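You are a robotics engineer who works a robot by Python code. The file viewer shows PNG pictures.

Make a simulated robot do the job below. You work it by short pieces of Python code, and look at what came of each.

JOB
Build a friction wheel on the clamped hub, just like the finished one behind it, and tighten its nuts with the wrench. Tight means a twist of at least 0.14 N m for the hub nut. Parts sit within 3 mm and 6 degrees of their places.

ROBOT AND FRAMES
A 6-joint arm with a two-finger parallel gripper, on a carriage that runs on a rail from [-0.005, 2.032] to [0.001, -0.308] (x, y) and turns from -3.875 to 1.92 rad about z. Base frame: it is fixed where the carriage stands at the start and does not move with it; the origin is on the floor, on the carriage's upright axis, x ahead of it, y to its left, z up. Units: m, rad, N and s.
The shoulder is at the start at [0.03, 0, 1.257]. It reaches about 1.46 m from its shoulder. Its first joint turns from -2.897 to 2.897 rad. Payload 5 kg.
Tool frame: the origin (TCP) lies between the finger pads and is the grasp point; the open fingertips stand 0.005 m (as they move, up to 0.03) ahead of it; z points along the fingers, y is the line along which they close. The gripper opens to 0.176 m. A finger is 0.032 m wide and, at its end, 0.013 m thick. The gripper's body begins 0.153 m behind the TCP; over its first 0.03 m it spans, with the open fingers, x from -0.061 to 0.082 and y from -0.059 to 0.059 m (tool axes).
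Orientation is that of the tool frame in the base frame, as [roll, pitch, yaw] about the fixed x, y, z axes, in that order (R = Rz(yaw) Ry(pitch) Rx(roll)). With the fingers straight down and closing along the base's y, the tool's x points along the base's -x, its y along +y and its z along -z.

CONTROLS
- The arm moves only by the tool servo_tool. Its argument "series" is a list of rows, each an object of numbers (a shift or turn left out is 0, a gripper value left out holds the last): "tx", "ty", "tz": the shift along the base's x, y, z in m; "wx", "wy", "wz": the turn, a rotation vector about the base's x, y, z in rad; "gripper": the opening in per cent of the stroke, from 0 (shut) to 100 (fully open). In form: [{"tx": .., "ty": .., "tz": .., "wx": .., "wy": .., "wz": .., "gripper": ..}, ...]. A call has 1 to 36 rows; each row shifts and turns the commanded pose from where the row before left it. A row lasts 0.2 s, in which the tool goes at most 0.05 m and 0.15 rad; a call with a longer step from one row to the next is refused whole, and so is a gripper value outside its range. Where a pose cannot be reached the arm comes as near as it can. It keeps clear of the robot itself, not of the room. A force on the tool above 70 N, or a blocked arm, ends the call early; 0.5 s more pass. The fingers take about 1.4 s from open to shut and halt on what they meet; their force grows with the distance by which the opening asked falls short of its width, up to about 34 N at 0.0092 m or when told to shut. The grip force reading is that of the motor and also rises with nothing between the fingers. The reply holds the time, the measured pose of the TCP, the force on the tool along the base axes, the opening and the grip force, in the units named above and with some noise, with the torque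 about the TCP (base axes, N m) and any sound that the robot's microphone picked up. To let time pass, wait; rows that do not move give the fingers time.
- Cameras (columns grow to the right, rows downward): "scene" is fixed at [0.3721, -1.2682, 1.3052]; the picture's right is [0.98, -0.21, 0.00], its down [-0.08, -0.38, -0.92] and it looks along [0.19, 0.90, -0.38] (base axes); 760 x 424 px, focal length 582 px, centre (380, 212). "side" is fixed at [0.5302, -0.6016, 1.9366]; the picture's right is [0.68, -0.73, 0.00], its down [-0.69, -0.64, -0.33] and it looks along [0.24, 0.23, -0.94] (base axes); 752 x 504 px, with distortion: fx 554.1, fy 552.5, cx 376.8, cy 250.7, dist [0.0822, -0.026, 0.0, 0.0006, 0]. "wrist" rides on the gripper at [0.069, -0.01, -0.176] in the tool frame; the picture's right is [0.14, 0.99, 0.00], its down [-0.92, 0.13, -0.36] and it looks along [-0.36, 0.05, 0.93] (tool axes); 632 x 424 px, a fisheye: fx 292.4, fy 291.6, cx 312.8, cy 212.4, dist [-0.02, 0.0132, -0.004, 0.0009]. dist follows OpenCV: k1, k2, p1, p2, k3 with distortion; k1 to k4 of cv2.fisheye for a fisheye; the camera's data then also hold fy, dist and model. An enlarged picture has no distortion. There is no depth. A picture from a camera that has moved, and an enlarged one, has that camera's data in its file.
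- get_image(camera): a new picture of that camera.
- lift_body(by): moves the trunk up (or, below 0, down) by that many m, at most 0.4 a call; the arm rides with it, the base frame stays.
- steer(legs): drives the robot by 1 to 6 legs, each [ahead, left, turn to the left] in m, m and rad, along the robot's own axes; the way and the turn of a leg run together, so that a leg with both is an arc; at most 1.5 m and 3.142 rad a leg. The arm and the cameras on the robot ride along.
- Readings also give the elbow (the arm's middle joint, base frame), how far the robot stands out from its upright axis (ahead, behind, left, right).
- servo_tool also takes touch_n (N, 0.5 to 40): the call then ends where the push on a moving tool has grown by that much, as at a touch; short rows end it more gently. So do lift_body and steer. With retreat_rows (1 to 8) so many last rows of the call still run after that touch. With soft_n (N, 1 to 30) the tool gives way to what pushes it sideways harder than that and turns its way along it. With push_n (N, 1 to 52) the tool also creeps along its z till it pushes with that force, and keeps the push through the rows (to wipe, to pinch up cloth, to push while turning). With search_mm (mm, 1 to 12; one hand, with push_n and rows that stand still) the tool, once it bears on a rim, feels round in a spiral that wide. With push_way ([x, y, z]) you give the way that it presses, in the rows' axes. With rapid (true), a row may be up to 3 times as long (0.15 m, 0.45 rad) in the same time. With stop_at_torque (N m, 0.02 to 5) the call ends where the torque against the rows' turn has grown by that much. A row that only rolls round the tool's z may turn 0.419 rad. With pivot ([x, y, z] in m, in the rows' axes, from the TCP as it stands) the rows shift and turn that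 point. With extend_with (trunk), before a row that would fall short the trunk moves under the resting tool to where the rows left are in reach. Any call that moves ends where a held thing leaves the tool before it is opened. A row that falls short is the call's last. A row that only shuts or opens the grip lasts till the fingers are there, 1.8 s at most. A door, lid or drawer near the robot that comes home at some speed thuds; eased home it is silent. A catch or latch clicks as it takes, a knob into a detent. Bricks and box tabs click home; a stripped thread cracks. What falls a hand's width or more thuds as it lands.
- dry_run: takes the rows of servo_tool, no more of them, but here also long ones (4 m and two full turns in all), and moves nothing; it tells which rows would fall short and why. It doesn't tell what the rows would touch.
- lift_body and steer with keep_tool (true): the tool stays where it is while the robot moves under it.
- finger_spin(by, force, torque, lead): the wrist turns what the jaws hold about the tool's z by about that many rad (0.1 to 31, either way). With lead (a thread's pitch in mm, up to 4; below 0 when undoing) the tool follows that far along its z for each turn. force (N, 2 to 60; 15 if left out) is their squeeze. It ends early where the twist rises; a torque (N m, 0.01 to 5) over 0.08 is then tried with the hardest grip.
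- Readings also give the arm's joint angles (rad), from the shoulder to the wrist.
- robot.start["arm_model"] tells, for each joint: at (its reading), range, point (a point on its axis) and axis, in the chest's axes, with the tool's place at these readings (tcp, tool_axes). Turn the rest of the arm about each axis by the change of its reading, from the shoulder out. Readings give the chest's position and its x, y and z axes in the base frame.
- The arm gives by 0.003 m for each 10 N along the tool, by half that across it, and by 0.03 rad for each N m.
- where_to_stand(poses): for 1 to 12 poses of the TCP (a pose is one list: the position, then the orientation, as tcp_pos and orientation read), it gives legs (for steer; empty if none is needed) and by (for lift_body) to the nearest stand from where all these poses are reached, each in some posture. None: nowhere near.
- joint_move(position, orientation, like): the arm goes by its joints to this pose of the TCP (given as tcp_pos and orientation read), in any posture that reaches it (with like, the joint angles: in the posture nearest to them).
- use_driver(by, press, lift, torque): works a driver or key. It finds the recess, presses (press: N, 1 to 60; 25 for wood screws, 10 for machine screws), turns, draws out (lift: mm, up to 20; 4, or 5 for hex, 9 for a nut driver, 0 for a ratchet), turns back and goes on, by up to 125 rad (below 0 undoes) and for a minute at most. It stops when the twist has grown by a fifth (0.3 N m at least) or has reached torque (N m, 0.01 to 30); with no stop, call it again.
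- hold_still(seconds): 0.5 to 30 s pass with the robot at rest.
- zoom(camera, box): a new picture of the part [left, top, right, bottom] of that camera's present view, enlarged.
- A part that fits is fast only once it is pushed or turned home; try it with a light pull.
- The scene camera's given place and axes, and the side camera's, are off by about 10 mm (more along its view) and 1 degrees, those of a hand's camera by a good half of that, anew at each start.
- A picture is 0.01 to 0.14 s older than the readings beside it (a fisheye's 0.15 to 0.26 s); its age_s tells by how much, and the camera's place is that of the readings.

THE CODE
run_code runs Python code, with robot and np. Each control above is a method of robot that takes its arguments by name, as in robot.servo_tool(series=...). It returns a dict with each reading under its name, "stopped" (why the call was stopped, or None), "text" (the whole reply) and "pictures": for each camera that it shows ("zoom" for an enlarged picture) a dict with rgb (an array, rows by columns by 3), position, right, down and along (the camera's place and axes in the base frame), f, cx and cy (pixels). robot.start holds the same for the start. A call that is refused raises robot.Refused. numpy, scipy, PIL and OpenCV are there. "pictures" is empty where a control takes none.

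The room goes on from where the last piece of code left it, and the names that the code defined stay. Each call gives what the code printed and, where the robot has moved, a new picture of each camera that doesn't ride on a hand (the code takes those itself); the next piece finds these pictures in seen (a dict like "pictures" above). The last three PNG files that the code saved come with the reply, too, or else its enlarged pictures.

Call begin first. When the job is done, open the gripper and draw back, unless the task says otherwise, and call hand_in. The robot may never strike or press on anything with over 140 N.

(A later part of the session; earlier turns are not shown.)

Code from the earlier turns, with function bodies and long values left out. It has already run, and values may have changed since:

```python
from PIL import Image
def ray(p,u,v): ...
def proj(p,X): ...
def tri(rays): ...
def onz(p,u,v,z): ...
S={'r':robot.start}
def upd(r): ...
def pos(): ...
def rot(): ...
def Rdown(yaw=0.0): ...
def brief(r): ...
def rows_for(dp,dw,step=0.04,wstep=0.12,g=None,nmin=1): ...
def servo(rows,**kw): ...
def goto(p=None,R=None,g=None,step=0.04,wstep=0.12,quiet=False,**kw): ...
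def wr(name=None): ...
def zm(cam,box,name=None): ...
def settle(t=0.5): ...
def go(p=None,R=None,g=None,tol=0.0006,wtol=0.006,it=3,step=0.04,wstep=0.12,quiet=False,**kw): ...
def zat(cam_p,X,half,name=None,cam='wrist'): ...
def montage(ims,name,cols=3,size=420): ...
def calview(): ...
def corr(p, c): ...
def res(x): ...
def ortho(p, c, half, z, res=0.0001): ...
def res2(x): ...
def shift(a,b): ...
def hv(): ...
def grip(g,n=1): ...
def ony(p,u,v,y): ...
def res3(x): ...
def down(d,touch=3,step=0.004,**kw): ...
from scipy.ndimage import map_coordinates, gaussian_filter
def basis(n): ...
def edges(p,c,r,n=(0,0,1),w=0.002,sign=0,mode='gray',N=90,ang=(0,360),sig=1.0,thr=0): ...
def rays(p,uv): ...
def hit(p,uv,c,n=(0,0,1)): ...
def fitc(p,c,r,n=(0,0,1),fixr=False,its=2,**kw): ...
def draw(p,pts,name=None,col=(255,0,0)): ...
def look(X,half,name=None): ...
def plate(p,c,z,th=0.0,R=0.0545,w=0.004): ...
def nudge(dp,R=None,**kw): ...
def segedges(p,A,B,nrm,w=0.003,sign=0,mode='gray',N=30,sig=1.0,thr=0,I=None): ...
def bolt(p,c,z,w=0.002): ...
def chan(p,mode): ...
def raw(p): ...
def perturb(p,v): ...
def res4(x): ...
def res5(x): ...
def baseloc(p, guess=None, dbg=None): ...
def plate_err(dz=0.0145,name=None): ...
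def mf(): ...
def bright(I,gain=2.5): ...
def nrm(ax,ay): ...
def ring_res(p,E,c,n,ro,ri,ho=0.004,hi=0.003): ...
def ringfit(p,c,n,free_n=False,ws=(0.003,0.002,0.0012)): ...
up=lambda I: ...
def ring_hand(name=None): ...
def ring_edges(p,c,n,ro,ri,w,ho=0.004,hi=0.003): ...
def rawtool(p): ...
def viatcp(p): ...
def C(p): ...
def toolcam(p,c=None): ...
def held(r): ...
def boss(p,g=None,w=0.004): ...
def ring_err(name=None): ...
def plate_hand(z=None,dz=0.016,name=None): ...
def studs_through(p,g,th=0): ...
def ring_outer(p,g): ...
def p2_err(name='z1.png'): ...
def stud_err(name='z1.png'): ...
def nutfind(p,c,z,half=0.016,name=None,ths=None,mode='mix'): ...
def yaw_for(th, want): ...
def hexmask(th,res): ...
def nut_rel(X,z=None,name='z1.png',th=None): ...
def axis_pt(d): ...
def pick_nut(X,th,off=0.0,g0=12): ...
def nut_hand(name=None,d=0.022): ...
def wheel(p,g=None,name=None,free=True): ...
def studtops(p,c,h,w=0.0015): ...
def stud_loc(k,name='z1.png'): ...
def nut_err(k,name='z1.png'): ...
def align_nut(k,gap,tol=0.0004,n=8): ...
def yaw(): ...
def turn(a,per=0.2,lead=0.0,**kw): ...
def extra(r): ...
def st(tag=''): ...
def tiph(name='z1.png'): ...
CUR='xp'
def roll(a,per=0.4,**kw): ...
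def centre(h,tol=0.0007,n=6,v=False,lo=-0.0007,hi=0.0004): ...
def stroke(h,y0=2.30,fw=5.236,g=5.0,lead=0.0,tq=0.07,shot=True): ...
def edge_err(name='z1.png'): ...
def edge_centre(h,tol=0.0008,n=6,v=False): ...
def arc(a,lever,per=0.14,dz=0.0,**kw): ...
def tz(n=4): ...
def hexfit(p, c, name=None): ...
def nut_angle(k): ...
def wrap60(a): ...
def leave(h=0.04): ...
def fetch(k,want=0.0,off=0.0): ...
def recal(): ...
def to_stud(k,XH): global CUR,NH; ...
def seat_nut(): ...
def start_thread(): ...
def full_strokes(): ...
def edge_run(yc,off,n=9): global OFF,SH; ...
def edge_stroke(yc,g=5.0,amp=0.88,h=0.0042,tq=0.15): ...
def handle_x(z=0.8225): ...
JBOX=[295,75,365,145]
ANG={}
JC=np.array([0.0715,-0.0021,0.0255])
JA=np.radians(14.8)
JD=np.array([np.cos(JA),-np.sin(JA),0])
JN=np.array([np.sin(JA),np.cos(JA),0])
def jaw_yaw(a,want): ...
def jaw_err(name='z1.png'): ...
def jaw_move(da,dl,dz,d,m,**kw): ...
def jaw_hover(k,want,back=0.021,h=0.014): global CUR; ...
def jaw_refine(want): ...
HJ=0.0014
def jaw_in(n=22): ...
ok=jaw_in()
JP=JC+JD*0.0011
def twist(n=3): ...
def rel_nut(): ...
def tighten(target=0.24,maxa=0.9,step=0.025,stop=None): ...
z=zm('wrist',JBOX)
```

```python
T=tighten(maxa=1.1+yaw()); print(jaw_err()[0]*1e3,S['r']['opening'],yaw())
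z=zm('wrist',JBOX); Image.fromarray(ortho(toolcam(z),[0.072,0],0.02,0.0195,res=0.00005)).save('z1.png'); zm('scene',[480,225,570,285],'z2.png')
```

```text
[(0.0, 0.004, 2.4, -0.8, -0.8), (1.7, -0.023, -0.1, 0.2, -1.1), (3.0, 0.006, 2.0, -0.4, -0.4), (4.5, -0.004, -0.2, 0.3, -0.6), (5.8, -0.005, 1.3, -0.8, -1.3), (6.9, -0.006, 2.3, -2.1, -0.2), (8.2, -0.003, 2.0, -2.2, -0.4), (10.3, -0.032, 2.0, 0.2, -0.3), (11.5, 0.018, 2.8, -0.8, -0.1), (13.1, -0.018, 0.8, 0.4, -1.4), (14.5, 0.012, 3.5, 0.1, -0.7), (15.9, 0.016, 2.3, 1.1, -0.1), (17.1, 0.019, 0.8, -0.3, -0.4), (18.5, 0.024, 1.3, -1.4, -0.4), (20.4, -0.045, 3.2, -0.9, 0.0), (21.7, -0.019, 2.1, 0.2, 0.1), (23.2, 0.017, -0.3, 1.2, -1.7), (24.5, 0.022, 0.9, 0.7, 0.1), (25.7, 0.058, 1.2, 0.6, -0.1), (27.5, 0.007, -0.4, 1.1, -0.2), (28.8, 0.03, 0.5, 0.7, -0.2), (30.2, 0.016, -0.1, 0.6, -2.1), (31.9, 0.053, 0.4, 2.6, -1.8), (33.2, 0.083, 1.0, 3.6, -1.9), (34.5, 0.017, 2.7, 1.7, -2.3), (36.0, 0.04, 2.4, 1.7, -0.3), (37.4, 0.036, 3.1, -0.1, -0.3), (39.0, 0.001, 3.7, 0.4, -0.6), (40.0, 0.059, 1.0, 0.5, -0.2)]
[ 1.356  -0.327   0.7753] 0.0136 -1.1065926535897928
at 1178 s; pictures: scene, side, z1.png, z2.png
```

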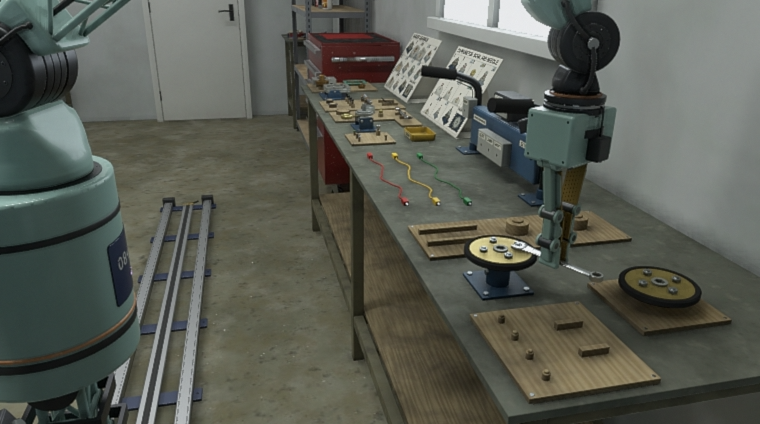

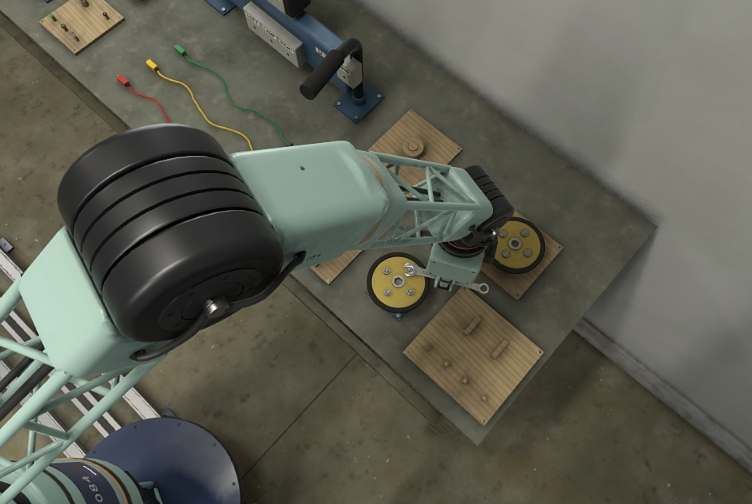

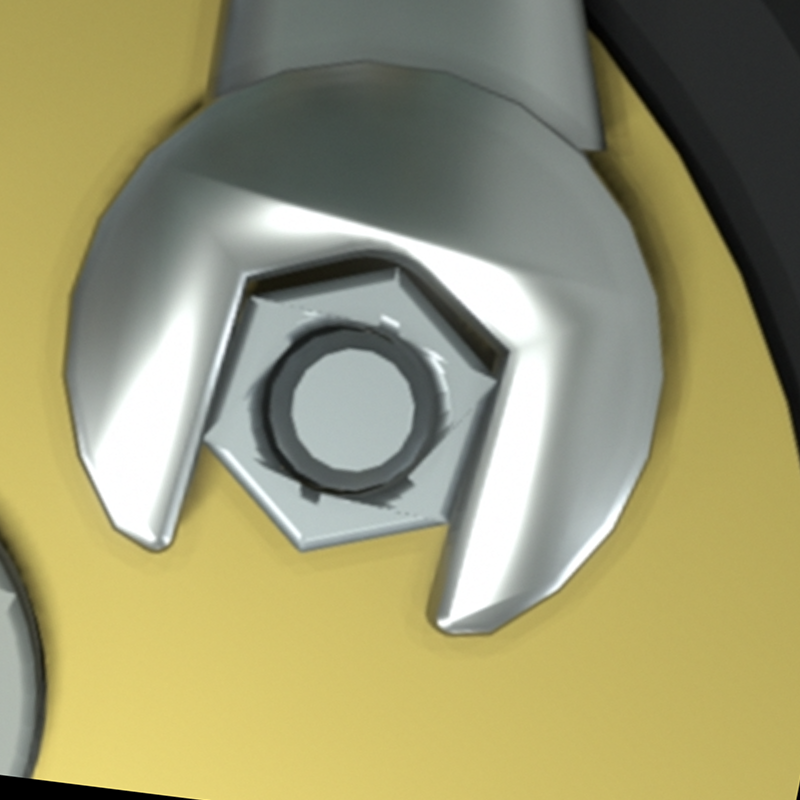

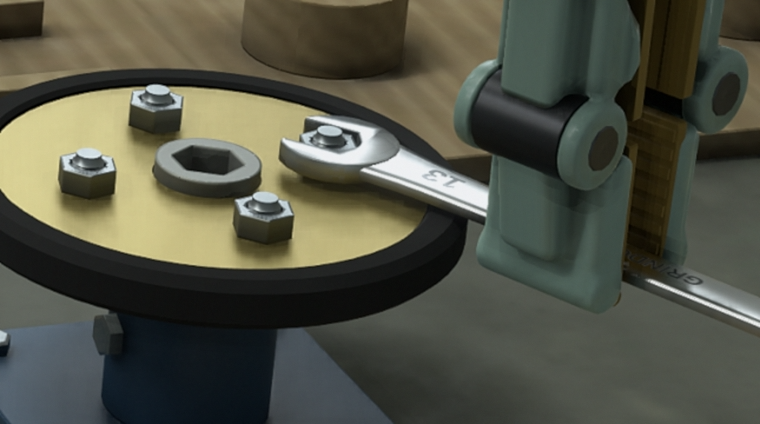

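```python
def jaw_out():
    arc(0.04,rot().apply(JP)); settle()
    for i in range(12):
        e,d,m=jaw_err(None); F=np.array(S['r']['mean force'])
        if e[0]>0.018: break
        r=jaw_move(-0.004,e[1]*0.4+np.clip((F@m)*0.0002,-0.0006,0.0006),(HJ+0.0003-e[2])*0.6,d,m,touch_n=8)
        if r['stopped']: st('out')
    servo([dict(tz=0.004)]*4); settle(); X,a,s,D=nut_angle(CUR); ANG[CUR]=a; print('off: nut angle %.1f (%.2f)'%(np.degrees(a),s))
def jaw_on(k,want):
    y,R,T=jaw_hover(k,want)
    # swing round high above the nuts, about the jaw
    held(goto([pos()[0],pos()[1],0.925],step=0.01,quiet=True))
    dy=y-yaw()
    if abs(dy)>0.02: held(arc(dy,rot().apply(JC),per=0.12))
    held(go([T[0],T[1],0.92],R,it=0,step=0.015,quiet=True)); held(go(T,R,it=1,step=0.005,quiet=True))
    jaw_refine(y); e,d,m=jaw_err()
    jaw_move(e[0]-0.021,e[1],0.005-e[2],d,m,touch_n=3); e,d,m=jaw_err()
    jaw_move(e[0]-0.021,e[1]*0.6,HJ+0.0005-e[2],d,m,touch_n=3)
    ok=jaw_in(); print('on',ok,'yaw',np.degrees(yaw()))
    if not ok: raise RuntimeError('jaw not on')
def jaw_in(n=26):
    log=[]
    for i in range(n):
        e,d,m=jaw_err(); F=np.array(S['r'].get('mean force',S['r']['ft_force'])); fa=-F@d; fl=F@m
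        log.append('%.1f/%.1f/%.1f f%.0f,%.0f'%(*(e*1e3),fa,fl))
        if e[0]<0.0016: print(log); return True
        if fa>5:
            jaw_move(-0.002,e[1]*0.7,0,d,m); continue
        dz=(HJ-e[2])*0.6 if abs(HJ-e[2])>0.0004 else 0
        if e[0]>0.0168: da=min(0.004,e[0]-0.0152); dl=e[1]*0.6
        elif e[0]>0.013 and (abs(e[1])>0.00045 or abs(HJ-e[2])>0.001): da=0.0; dl=e[1]*0.6
        else: da=min(0.002,(e[0]-0.0008)*0.8); dl=e[1]*0.4+np.clip(fl*0.0002,-0.0006,0.0006)*(abs(fl)>1)
        jaw_move(da,dl,dz,d,m)
    print(log); return False
def jawpic(name='z1.png'):
    z=zm('wrist',JBOX); Image.fromarray(ortho(toolcam(z),[0.072,0],0.02,0.0195,res=0.00005)).save(name)
jaw_out(); jaw_on('xp',0.6); jawpic()
```

```text
off: nut angle -14.0 (1.00)
nut angle -14.0 score 0.99 dyaw 0.1
['20.4/-0.4/2.4 f-0,-0', '16.4/-0.2/1.6 f-0,0', '14.5/-0.1/1.3 f-1,-0', '11.9/-0.1/2.0 f0,0', '10.0/0.1/1.4 f0,1', '7.9/0.1/2.3 f-0,1', '6.4/0.1/0.5 f-0,1', '4.5/0.1/1.2 f0,0', '2.5/0.1/1.0 f-0,0', '1.2/0.2/0.6 f0,0']
on True yaw 61.283144848893436
at 1208 s; pictures: scene, side, z1.png
```

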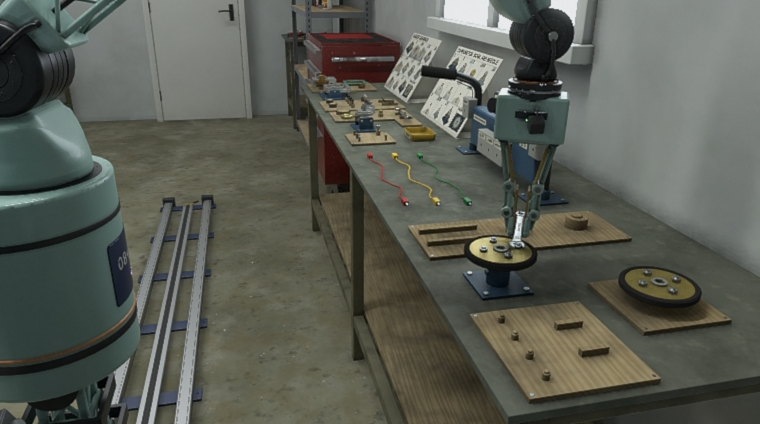

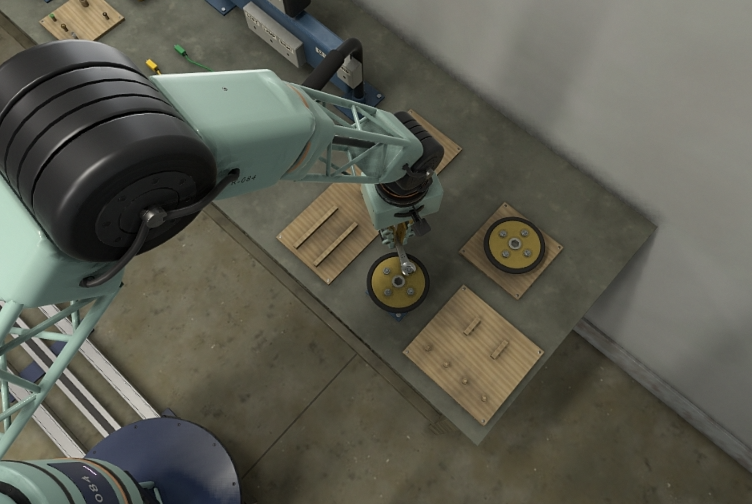

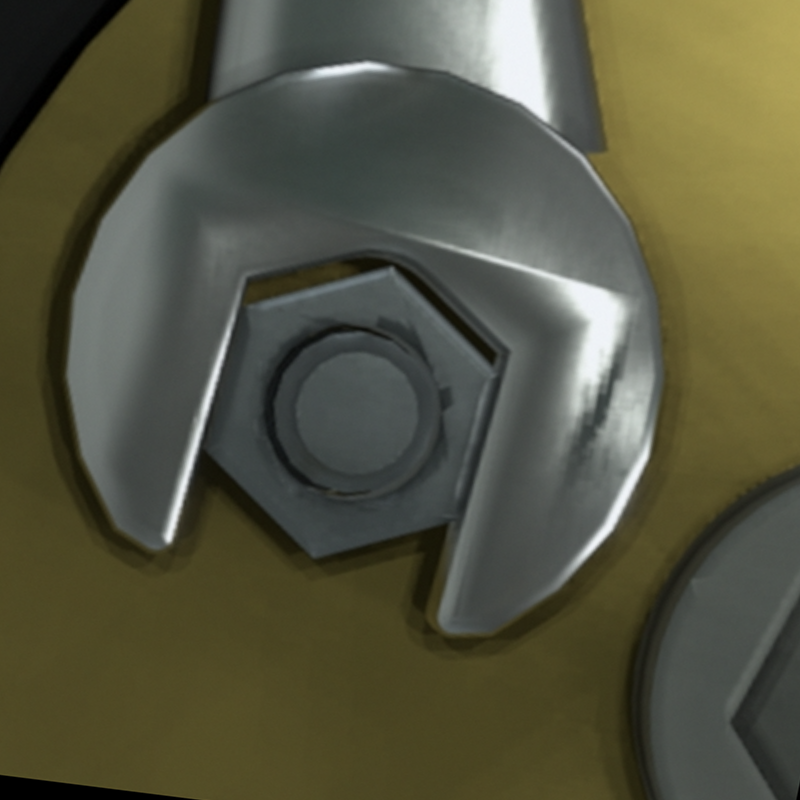

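```python
T=tighten(maxa=1.1+yaw()); print(jaw_err()[0]*1e3,S['r']['opening'],yaw())
jawpic(); zm('scene',[480,225,570,285],'z2.png')
```

```text
[(0.0, -0.02, 0.9, -0.1, -0.6), (1.4, -0.015, 2.5, -0.6, -0.5), (3.0, 0.025, 1.0, -0.5, -0.9), (4.3, 0.032, 0.1, -0.4, -0.9), (6.0, 0.076, 3.9, 0.2, -0.5), (7.2, 0.018, 2.9, 0.1, -0.2), (8.7, 0.037, 2.5, -1.0, -0.2), (9.8, 0.041, 0.5, -0.9, -1.7), (11.3, 0.017, 0.7, 0.2, -0.8), (12.9, 0.086, -0.0, 1.6, -2.2), (14.2, 0.09, 0.2, -0.3, -2.1), (15.4, 0.042, 1.5, -1.3, -0.1), (17.2, 0.004, 3.0, -0.5, -0.2), (18.5, 0.002, 1.8, -1.3, -0.2), (20.1, 0.114, -0.3, 1.1, -0.4), (21.3, 0.115, 1.1, 1.1, 0.2), (23.0, 0.071, 1.9, 2.0, -2.0), (24.4, 0.025, 1.0, 0.6, -0.2), (25.7, 0.049, 0.4, 1.2, -2.0), (27.2, 0.051, 0.5, -0.4, -0.9), (28.3, 0.167, 3.0, 0.2, -0.0), (29.5, 0.024, 2.7, -0.4, -0.1), (31.0, 0.046, 3.3, -0.1, 0.1), (32.4, 0.067, 1.0, 0.9, 0.0), (33.9, -0.001, 2.4, 0.3, -2.0), (35.0, 0.112, 2.9, 1.0, -0.8), (36.5, 0.074, 1.3, 0.7, -0.2), (37.9, 0.051, 0.6, 0.3, -0.3), (39.1, 0.088, -1.2, -0.1, -2.2), (40.5, 0.103, -1.8, -0.3, -2.2), (42.4, 0.081, -0.3, 0.9, -1.4), (44.0, 0.02, 1.3, 1.3, -0.2), (45.0, 0.049, 2.7, 1.3, -0.3), (46.5, 0.125, 3.5, -0.5, -1.9), (48.0, 0.117, 4.8, -0.4, -0.2), (49.4, 0.026, 2.9, -0.6, -1.6), (50.8, 0.069, 3.1, 0.1, -0.6), (52.2, 0.131, -0.2, -0.5, -0.9), (53.8, 0.174, 2.2, 0.3, -2.2), (54.5, 0.108, 1.1, -0.7, -1.9), (56.1, 0.185, 2.2, 1.5, -0.8), (57.0, 0.067, 0.3, -0.2, -0.4), (58.3, 0.185, 2.7, 0.4, -0.2), (59.4, 0.103, 2.9, 1.2, -0.1), (60.5, 0.111, 0.9, -0.2, -0.1), (61.8, 0.182, 1.3, -0.8, 0.1), (62.9, 0.091, 1.3, -0.6, -0.2), (64.2, 0.127, 0.6, -0.3, -1.4), (66.2, 0.173, 0.8, 0.4, -0.1), (67.1, 0.044, 0.8, -0.9, -0.5), (68.2, 0.067, 1.0, -0.8, -0.6), (69.3, 0.11, 0.5, -1.8, -0.3), (71.2, 0.122, 3.0, -1.9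, -0.4), (72.4, 0.168, 1.2, 1.0, -0.3), (73.2, 0.089, 3.1, -1.0, -0.2), (74.6, 0.141, 1.3, -0.1, -0.6), (75.9, 0.148, 2.8, -1.5, -0.3), (76.9, 0.067, 0.6, -0.6, -0.7), (78.4, 0.134, 2.7, 0.0, -0.5), (80.0, 0.182, -0.1, 1.7, -0.2), (80.7, 0.111, 2.7, -0.0, -1.9)]
[ 1.6808 -0.3094  1.0037] 0.0136 -0.3385926535897933
at 1344 s; pictures: scene, side, z1.png, z2.png
```

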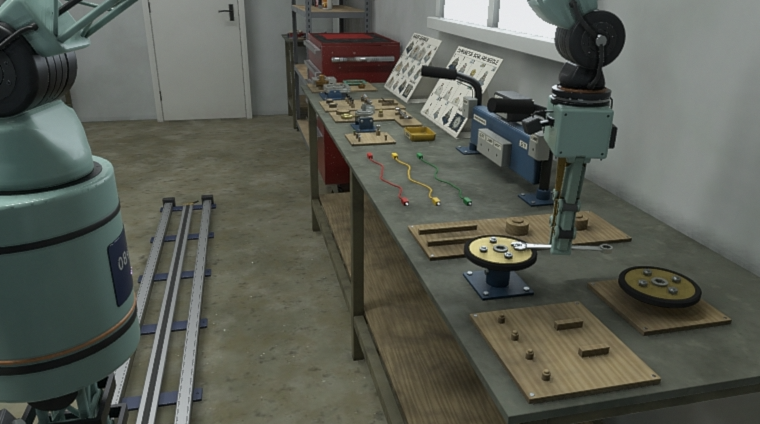

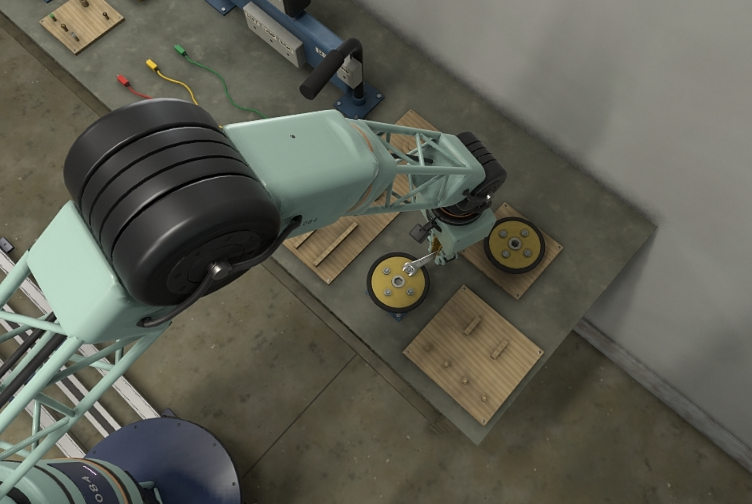

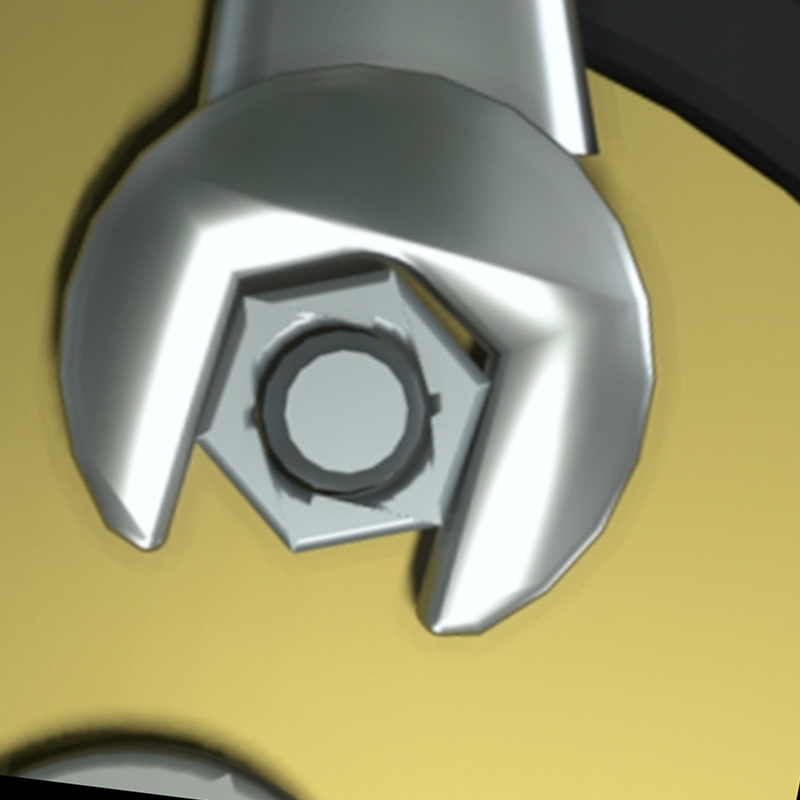

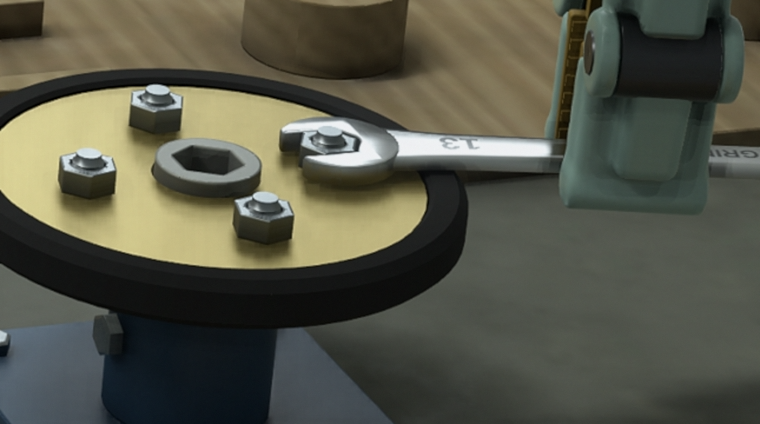

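```python
SND=[]
_upd=upd
def upd(r):
    if 'text' in r:
        ex=[l for l in extra(r) if not l.startswith('stopped')]
        if ex: SND.append((r.get('t'),ex))
    return _upd(r)
def tighten(target=0.23,maxa=0.9,step=0.04,n=3,nmax=70):
    y0=yaw(); log=[]; best=0
    while True:
        T,F=twist(n); d=rot().apply(JD); m=rot().apply(JN); d[2]=m[2]=0; tag=''
        if T>max(0.17,best): T=(T*n+twist(6)[0]*6)/(n+6); tag='*'; best=max(best,T)
        log.append('%.0f:%.2f%s'%(np.degrees(y0-yaw()),T,tag))
        if T>=target or y0-yaw()>maxa-step/2 or len(log)>nmax or SND: break
        sh=m*np.clip((F@m)*0.00012,-0.0005,0.0005)*(abs(F@m)>1.2)+d*np.clip((1.5+F@d)*0.00012,-0.0004,0.0003)
        r=servo([dict(wz=-step,tx=sh[0],ty=sh[1])],pivot=[float(v) for v in rot().apply(JP)])
        if r['stopped']: st(); break
    print(' '.join(log),'| best %.3f'%best,SND); return best
T=tighten(maxa=1.1+yaw()); print(jaw_err()[0]*1e3,S['r']['opening'],yaw())
jawpic(); zm('scene',[480,225,570,285],'z2.png')
```

```text
0:0.10 3:0.16* 5:0.11* 7:0.15* 9:0.20* 11:0.16* 14:0.27* | best 0.268 []
[ 1.8299 -0.8437  0.964 ] 0.0136 -0.5775926535897932
at 1376 s; pictures: scene, side, z1.png, z2.png
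```

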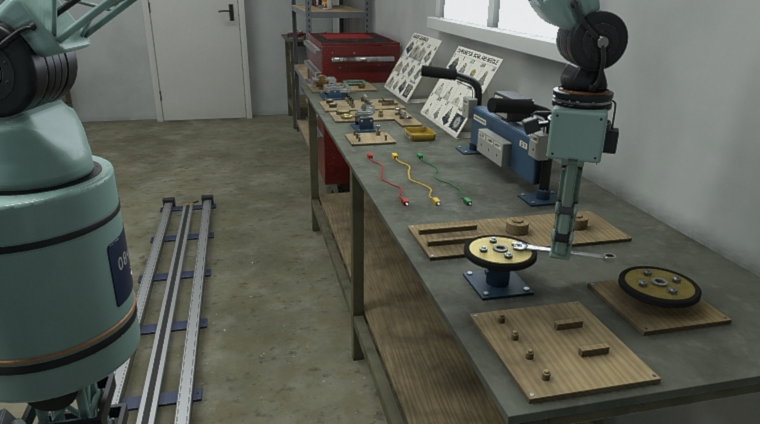

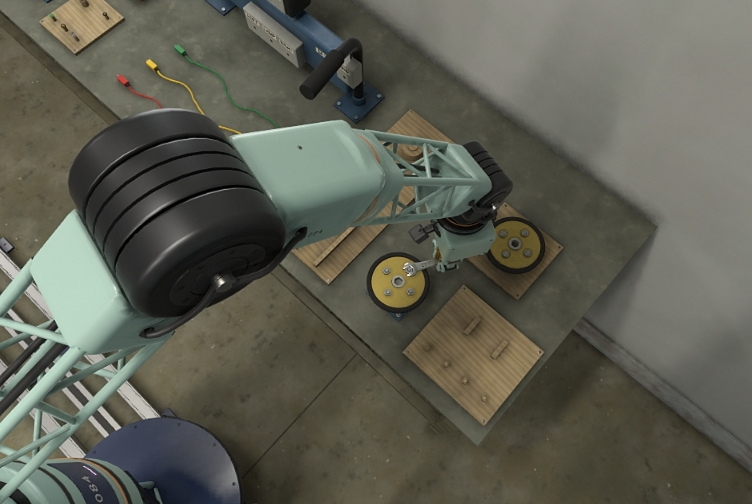

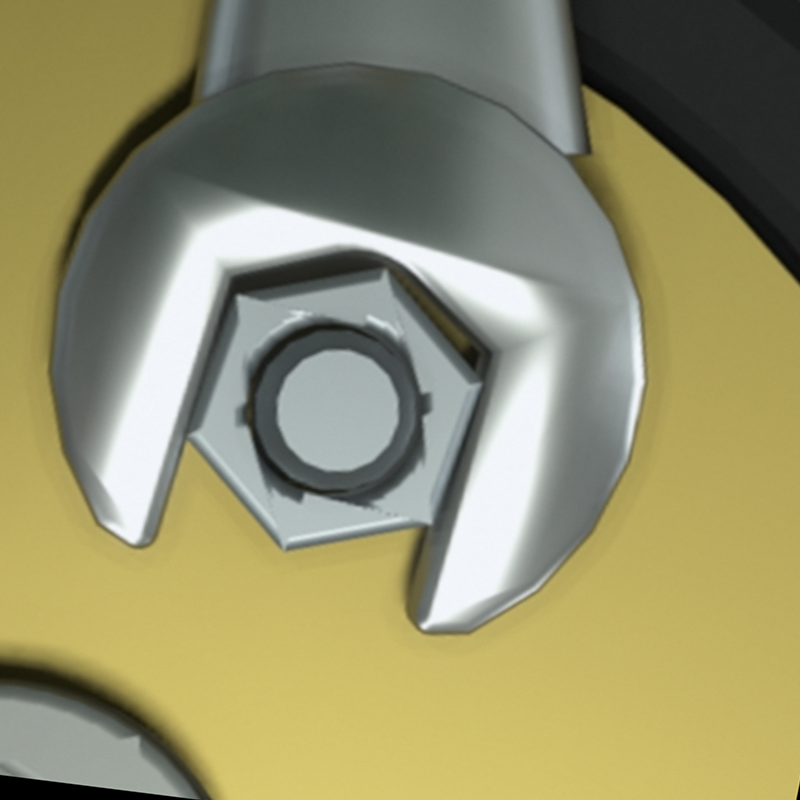

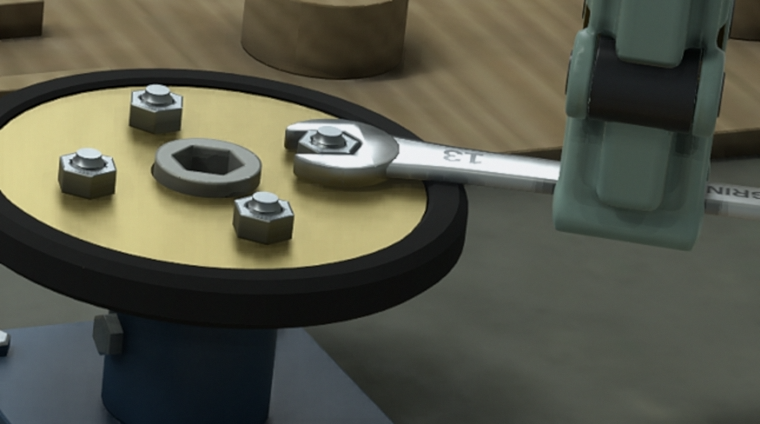

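```python
POLY=np.array([(367,62),(452,73),(523,103),(583,152),(632,218),(660,298),(665,380),(650,465),(610,535),(555,595),(495,631),(450,633),(438,618),(510,352),(415,262),(385,250),(246,278),(179,538),(160,550),(120,528),(86,460),(68,375),(76,295),(102,220),(148,155),(210,103),(285,72)],float)
JC0=np.array([0.0715,-0.0021,0.0255]); JA0=np.radians(14.8)
def jaw_recal(name=None):
    global JC,JA,JD,JN,JP
    z=zm('wrist',JBOX); O=ortho(toolcam(z),[0.072,0],0.02,0.0195,res=0.00005); I=np.log(gaussian_filter(O.astype(float),(1.5,1.5,0))+8)
    gy,gx=np.gradient(I,axis=(0,1)); P=[];N=[]
    for a,b in zip(POLY,np.roll(POLY,-1,0)):
        L=np.linalg.norm(b-a); t=(b-a)/L
        for s_ in np.arange(3,L-2,6): P.append(a+t*s_); N.append([t[1],-t[0]])
    P=np.array(P);N=np.array(N); best=(-1,)
    for du in range(-50,51,2):
        for dv in range(-30,31,2):
            u=(P[:,0]+du*(1+(P[:,1]-390)/1430)).round().astype(int).clip(0,799); v=(P[:,1]+dv-(P[:,0]-358)*du/1430).round().astype(int).clip(0,799)
            s_=np.minimum(np.abs(gx[v,u]*N[:,:1]+gy[v,u]*N[:,1:]).sum(1),0.15).mean()
            if s_>best[0]: best=(s_,du,dv,u,v)
    s_,du,dv,u,v=best; JC=JC0+[dv*5e-5,du*5e-5,0]; JA=JA0-du/1430; JD=np.array([np.cos(JA),-np.sin(JA),0]); JN=np.array([np.sin(JA),np.cos(JA),0]); JP=JC+JD*0.0011
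    print('jaw shift mm',dv*0.05,du*0.05,'score %.3f'%s_)
    if name: draw({'rgb':O},np.c_[u,v],name)
RES={'xp':T}
jaw_out(); jaw_recal('z2.png')
held(goto([pos()[0],pos()[1],0.93],step=0.01,quiet=True))
held(go([0.87,-0.42,0.93],Rdown(-0.6),it=0,step=0.02,quiet=True))
for k in ('xm','yp','ym'):
    X,a,s,D=nut_angle(k); ANG[k]=a; print(k,np.degrees(a),s,[round(np.degrees(jaw_yaw(a,w))) for w in (-2.3,0,2.3)])
```

```text
off: nut angle 18.0 (0.96)
jaw shift mm 0.0 -0.30000000000000004 score 0.133
xm -14.999999999999998 0.9940894246101379 [-120, 0, 120]
yp -25.0 0.9149749279022217 [-130, -10, 110]
ym -14.999999999999998 0.9888352155685425 [-120, 0, 120]
at 1387 s; pictures: scene, side, z2.png
```

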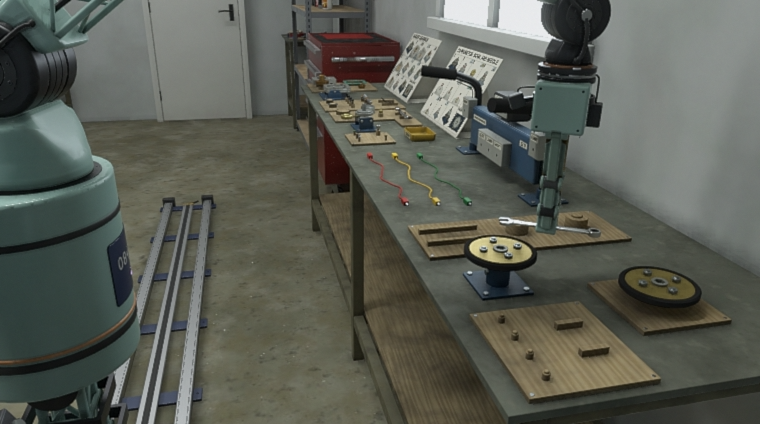

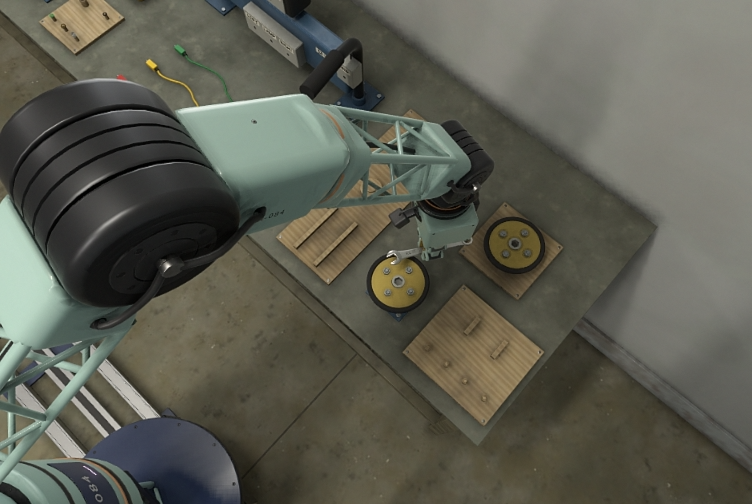

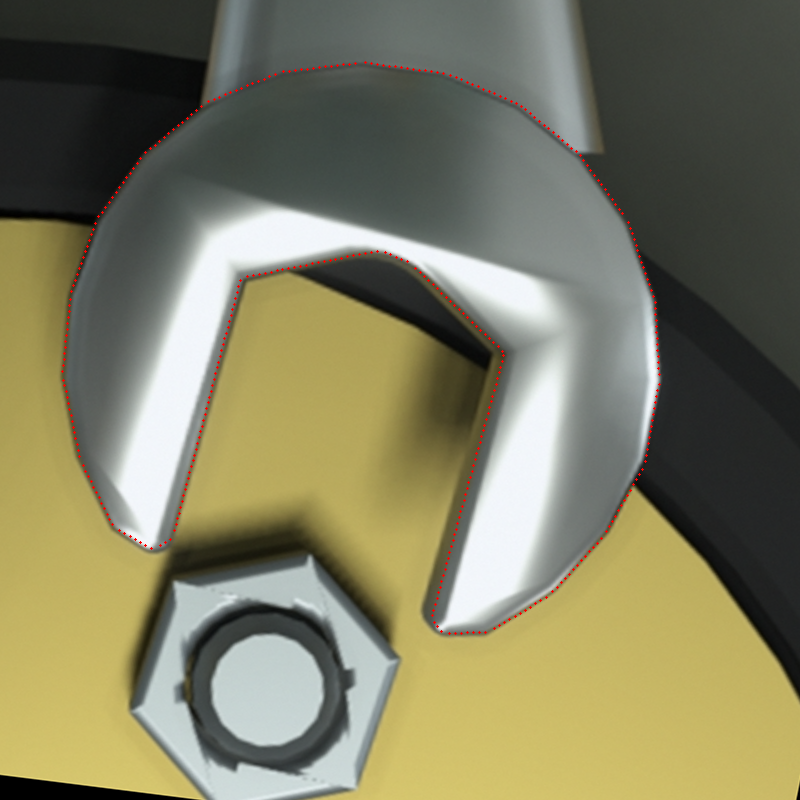

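```python
jaw_on('xm',-2.1)
T=tighten(maxa=yaw()+3.14); RES['xm']=T; print(jaw_err()[0]*1e3,yaw())
jawpic(); zm('scene',[440,225,530,285],'z2.png')
```

```text
nut angle -15.0 score 0.99 dyaw -0.1
['21.0/0.5/2.6 f-1,0', '16.2/-0.8/0.9 f0,-0', '16.2/-0.8/0.9 f0,0', '16.3/0.1/1.7 f0,0', '14.2/0.0/1.2 f0,1', '12.3/-0.0/1.0 f-0,0', '10.2/-0.0/1.9 f-0,1', '8.3/-0.0/0.9 f0,0', '6.4/0.1/1.4 f0,2', '5.0/0.1/0.9 f0,0', '2.0/0.1/1.0 f0,1', '1.5/0.1/1.7 f1,0']
on True yaw -120.0686146293159
-0:-0.02 2:-0.01 4:0.05 7:0.01 9:-0.02 11:0.01 14:-0.00 16:0.06 18:0.04 21:-0.00 23:-0.01 25:0.06 27:0.02 30:0.02 32:0.01 34:0.06 36:0.00 39:0.04 41:0.05 43:0.06 46:0.03 48:0.04 50:0.04 53:0.04 55:0.03 57:0.03 59:0.02 | best 0.000 []
[ 1.4463 -0.372   1.5255] -3.133592653589793
at 1464 s; pictures: scene, side, z1.png, z2.png
```

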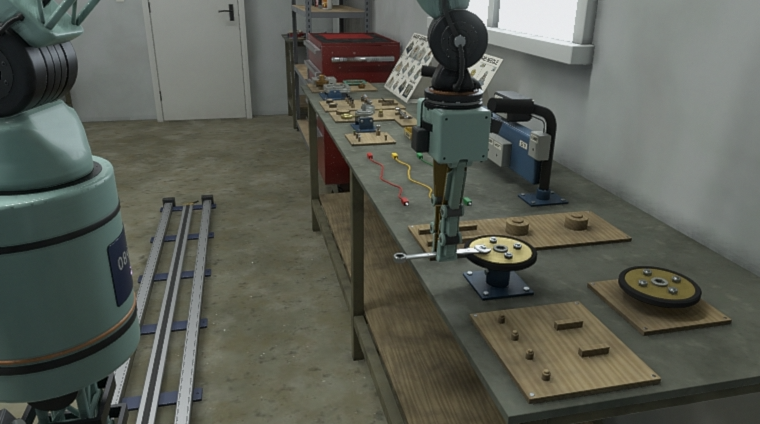

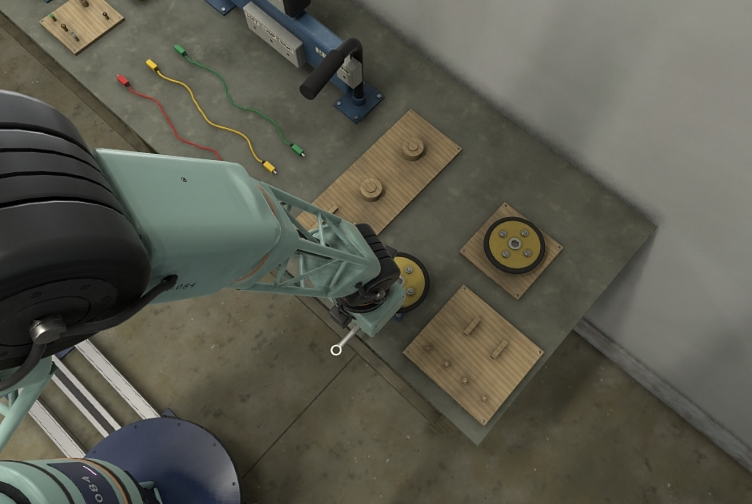

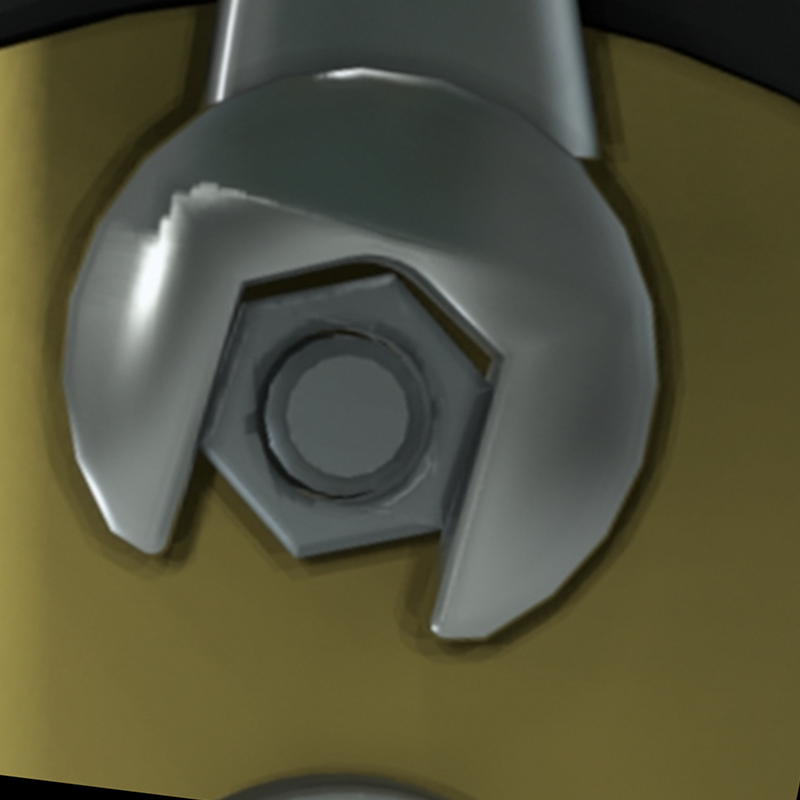

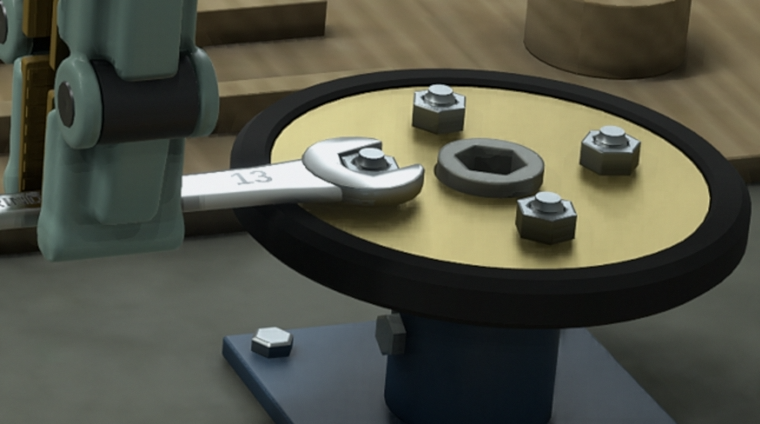

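```python
def one_swing(k,ymax,ymin):
    jaw_recal(); want=ymax-np.pi/6
    jaw_on(k,want); T=tighten(maxa=yaw()-ymin); RES[k]=T; return T
jaw_out()
T=one_swing('xm',np.radians(-112),-3.14)
if T<0.23 and not SND:
    jaw_out(); T=one_swing('xm',np.radians(-112),-3.14)
jawpic(); zm('scene',[440,225,530,285],'z2.png')
```

```text
off: nut angle -10.0 (0.99)
jaw shift mm 0.2 -0.30000000000000004 score 0.134
nut angle -10.0 score 0.99 dyaw 0.3
['20.9/-0.2/1.9 f-0,0', '16.4/0.5/1.6 f-0,-0', '16.4/0.5/1.3 f0,-0', '16.4/-0.5/1.1 f-0,0', '16.4/-0.6/1.1 f-0,-0', '16.4/0.4/1.1 f-0,0', '14.3/0.1/0.8 f-0,1', '13.0/0.1/0.9 f-0,-0', '10.9/0.1/1.5 f0,0', '8.9/-0.0/2.3 f0,-0', '6.9/0.0/1.0 f-0,-0', '4.4/-0.1/1.0 f0,0', '2.3/-0.1/0.8 f0,-1', '1.4/-0.1/1.6 f0,-0']
on True yaw -115.48495226826931
0:0.01 2:0.01 5:0.02 7:-0.02 9:0.04 11:0.06 14:0.06 16:0.08 18:0.08 21:0.08 23:0.07 25:0.05 27:0.13 30:0.09 32:0.08 34:0.08 36:0.05 39:0.11 41:0.09* 43:0.15 46:0.14 48:0.15* 50:0.10 52:0.13* 55:0.11* 57:0.16* 59:0.08 62:0.13* 64:0.12 | best 0.157 []
off: nut angle -10.0 (0.99)
jaw shift mm 0.5 -0.30000000000000004 score 0.134
nut angle -10.0 score 1.00 dyaw -0.4
['20.8/0.8/2.5 f0,-0', '17.7/-0.6/1.0 f-0,0', '15.0/-0.4/1.5 f1,0', '12.7/-0.2/1.3 f0,-0', '10.7/-0.2/1.0 f-0,-1', '8.8/0.1/1.0 f0,1', '6.9/0.1/1.0 f0,1', '4.8/0.1/1.7 f-0,-0', '2.8/0.1/1.5 f-0,-0', '1.2/0.1/2.1 f1,-1']
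on True yaw -114.74010713459924
0:0.02 2:-0.00 5:0.13* 7:0.22* 9:0.19 12:0.21* 14:0.21* 16:0.30* | best 0.305 []
at 1635 s; pictures: scene, side, z1.png, z2.png
```

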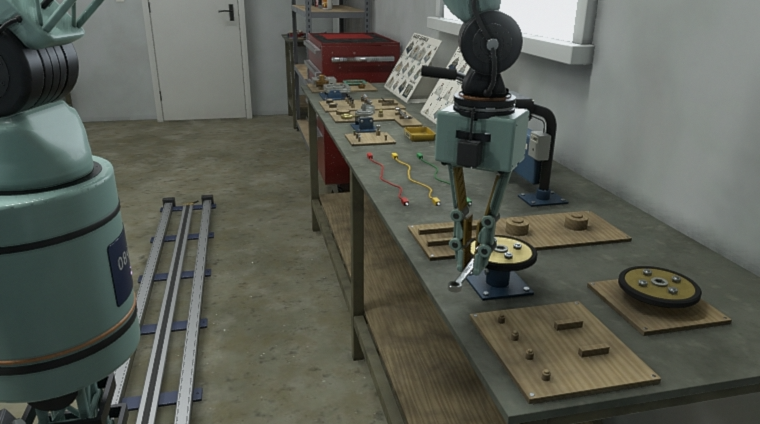

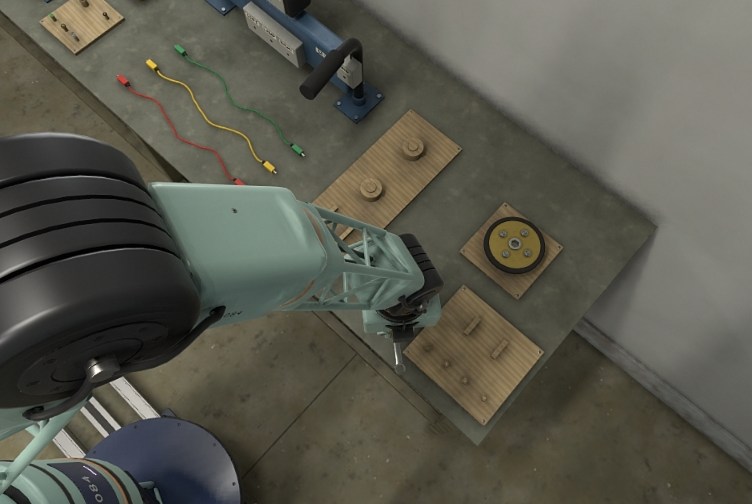

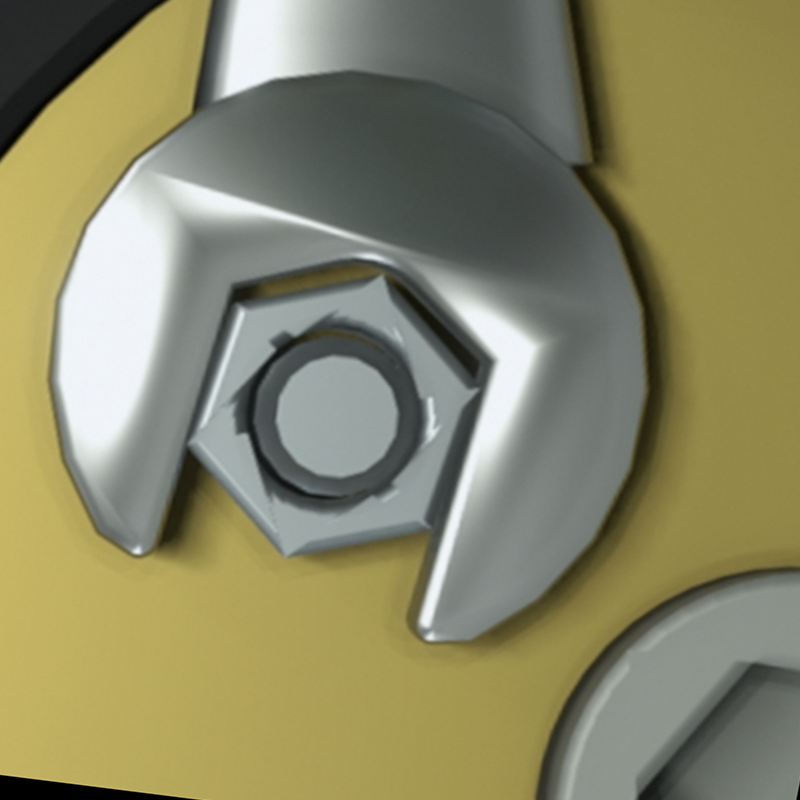

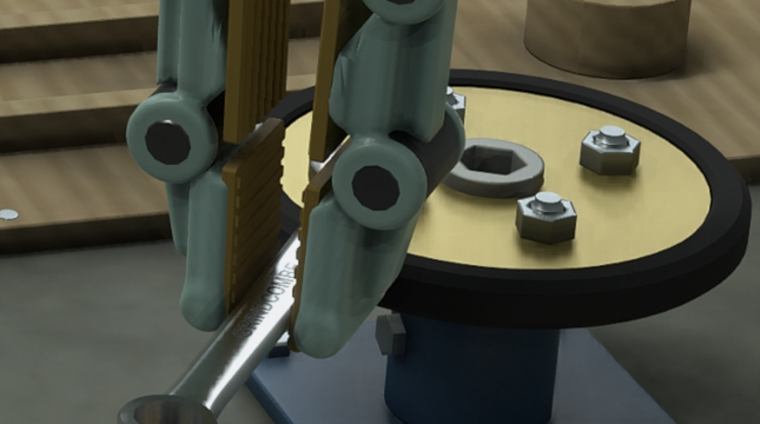

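```python
jaw_out()
for i in range(3):
    T=one_swing('yp',np.radians(152),np.radians(28))
    if T>=0.23 or SND: break
    jaw_out()
jawpic(); zm('scene',[460,215,560,285],'z2.png'); print(RES)
```

```text
off: nut angle -22.0 (0.99)
jaw shift mm 0.4 -0.30000000000000004 score 0.139
nut angle -24.0 score 0.98 dyaw 0.9
['19.7/-0.1/2.2 f-0,-0', '16.3/0.2/1.8 f0,-0', '14.9/0.2/1.9 f0,0', '12.6/0.1/1.6 f-0,0', '10.6/0.2/1.6 f0,-0', '8.5/-0.0/1.0 f0,-1', '7.2/-0.1/1.0 f1,-1', '4.4/-0.1/1.5 f-0,-0', '2.6/-0.1/1.1 f0,0', '1.2/-0.1/1.0 f1,-0']
on True yaw 111.07317724576197
0:0.02 3:0.02 5:-0.01 7:0.02 10:-0.01 12:0.01 14:0.01 16:0.02 19:0.02 21:-0.04 23:-0.02 26:-0.01 28:0.01 30:0.01 32:-0.00 34:0.02 37:-0.00 39:0.00 41:-0.02 44:0.02 46:-0.02 48:0.04 51:0.02 53:0.04 55:-0.05 58:0.03 60:0.01 62:0.00 64:-0.01 67:-0.02 69:0.01 71:0.01 74:0.03 76:-0.02 78:0.04 80:0.00 83:0.07 | best 0.000 []
off: nut angle 18.0 (1.00)
jaw shift mm 0.5 -0.2 score 0.127
nut angle 18.0 score 0.98 dyaw 0.0
['21.0/0.7/2.2 f-0,0', '16.2/-0.3/1.8 f0,-0', '14.8/0.1/1.5 f0,-0', '12.6/-0.1/1.4 f-0,0', '11.2/0.1/1.4 f-0,1', '8.8/0.1/1.4 f0,0', '7.0/0.1/1.9 f0,0', '5.1/0.2/1.5 f-0,0', '2.8/0.2/1.3 f0,-1', '1.5/-0.1/1.0 f0,-1']
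on True yaw 93.08230247865411
0:0.02 2:-0.01 5:0.05 7:0.00 9:0.06 11:0.04 14:0.08 16:0.05 18:0.03 21:0.11 23:0.09 25:0.04 28:0.02 30:0.11 32:0.11 34:0.08 37:0.04 39:0.11 41:0.10 43:0.08 46:0.07 48:0.09* 51:0.15 53:0.13 55:0.10* 58:0.14 60:0.12* 62:0.11* 64:0.07* | best 0.122 []
off: nut angle 18.0 (1.00)
jaw shift mm 0.5 -0.2 score 0.128
nut angle 18.0 score 0.98 dyaw -0.0
['20.8/0.2/1.7 f0,-0', '17.8/0.2/1.8 f0,0', '14.5/0.0/1.6 f-0,-0', '12.4/0.3/2.3 f0,-0', '10.9/0.3/1.4 f-0,1', '9.1/0.3/1.4 f1,1', '6.5/0.5/1.0 f-0,1', '4.8/0.1/1.6 f-0,-1', '3.1/0.3/1.0 f0,0', '1.1/0.2/0.9 f0,-0']
on True yaw 93.08230247865411
0:-0.00 2:0.03 4:0.10 7:0.15* 9:0.09* 11:0.25* | best 0.249 []
{'xp': np.float64(0.26760819262376123), 'xm': np.float64(0.3048968297692134), 'yp': np.float64(0.2494655827932894)}
at 1900 s; pictures: scene, side, z1.png, z2.png
```

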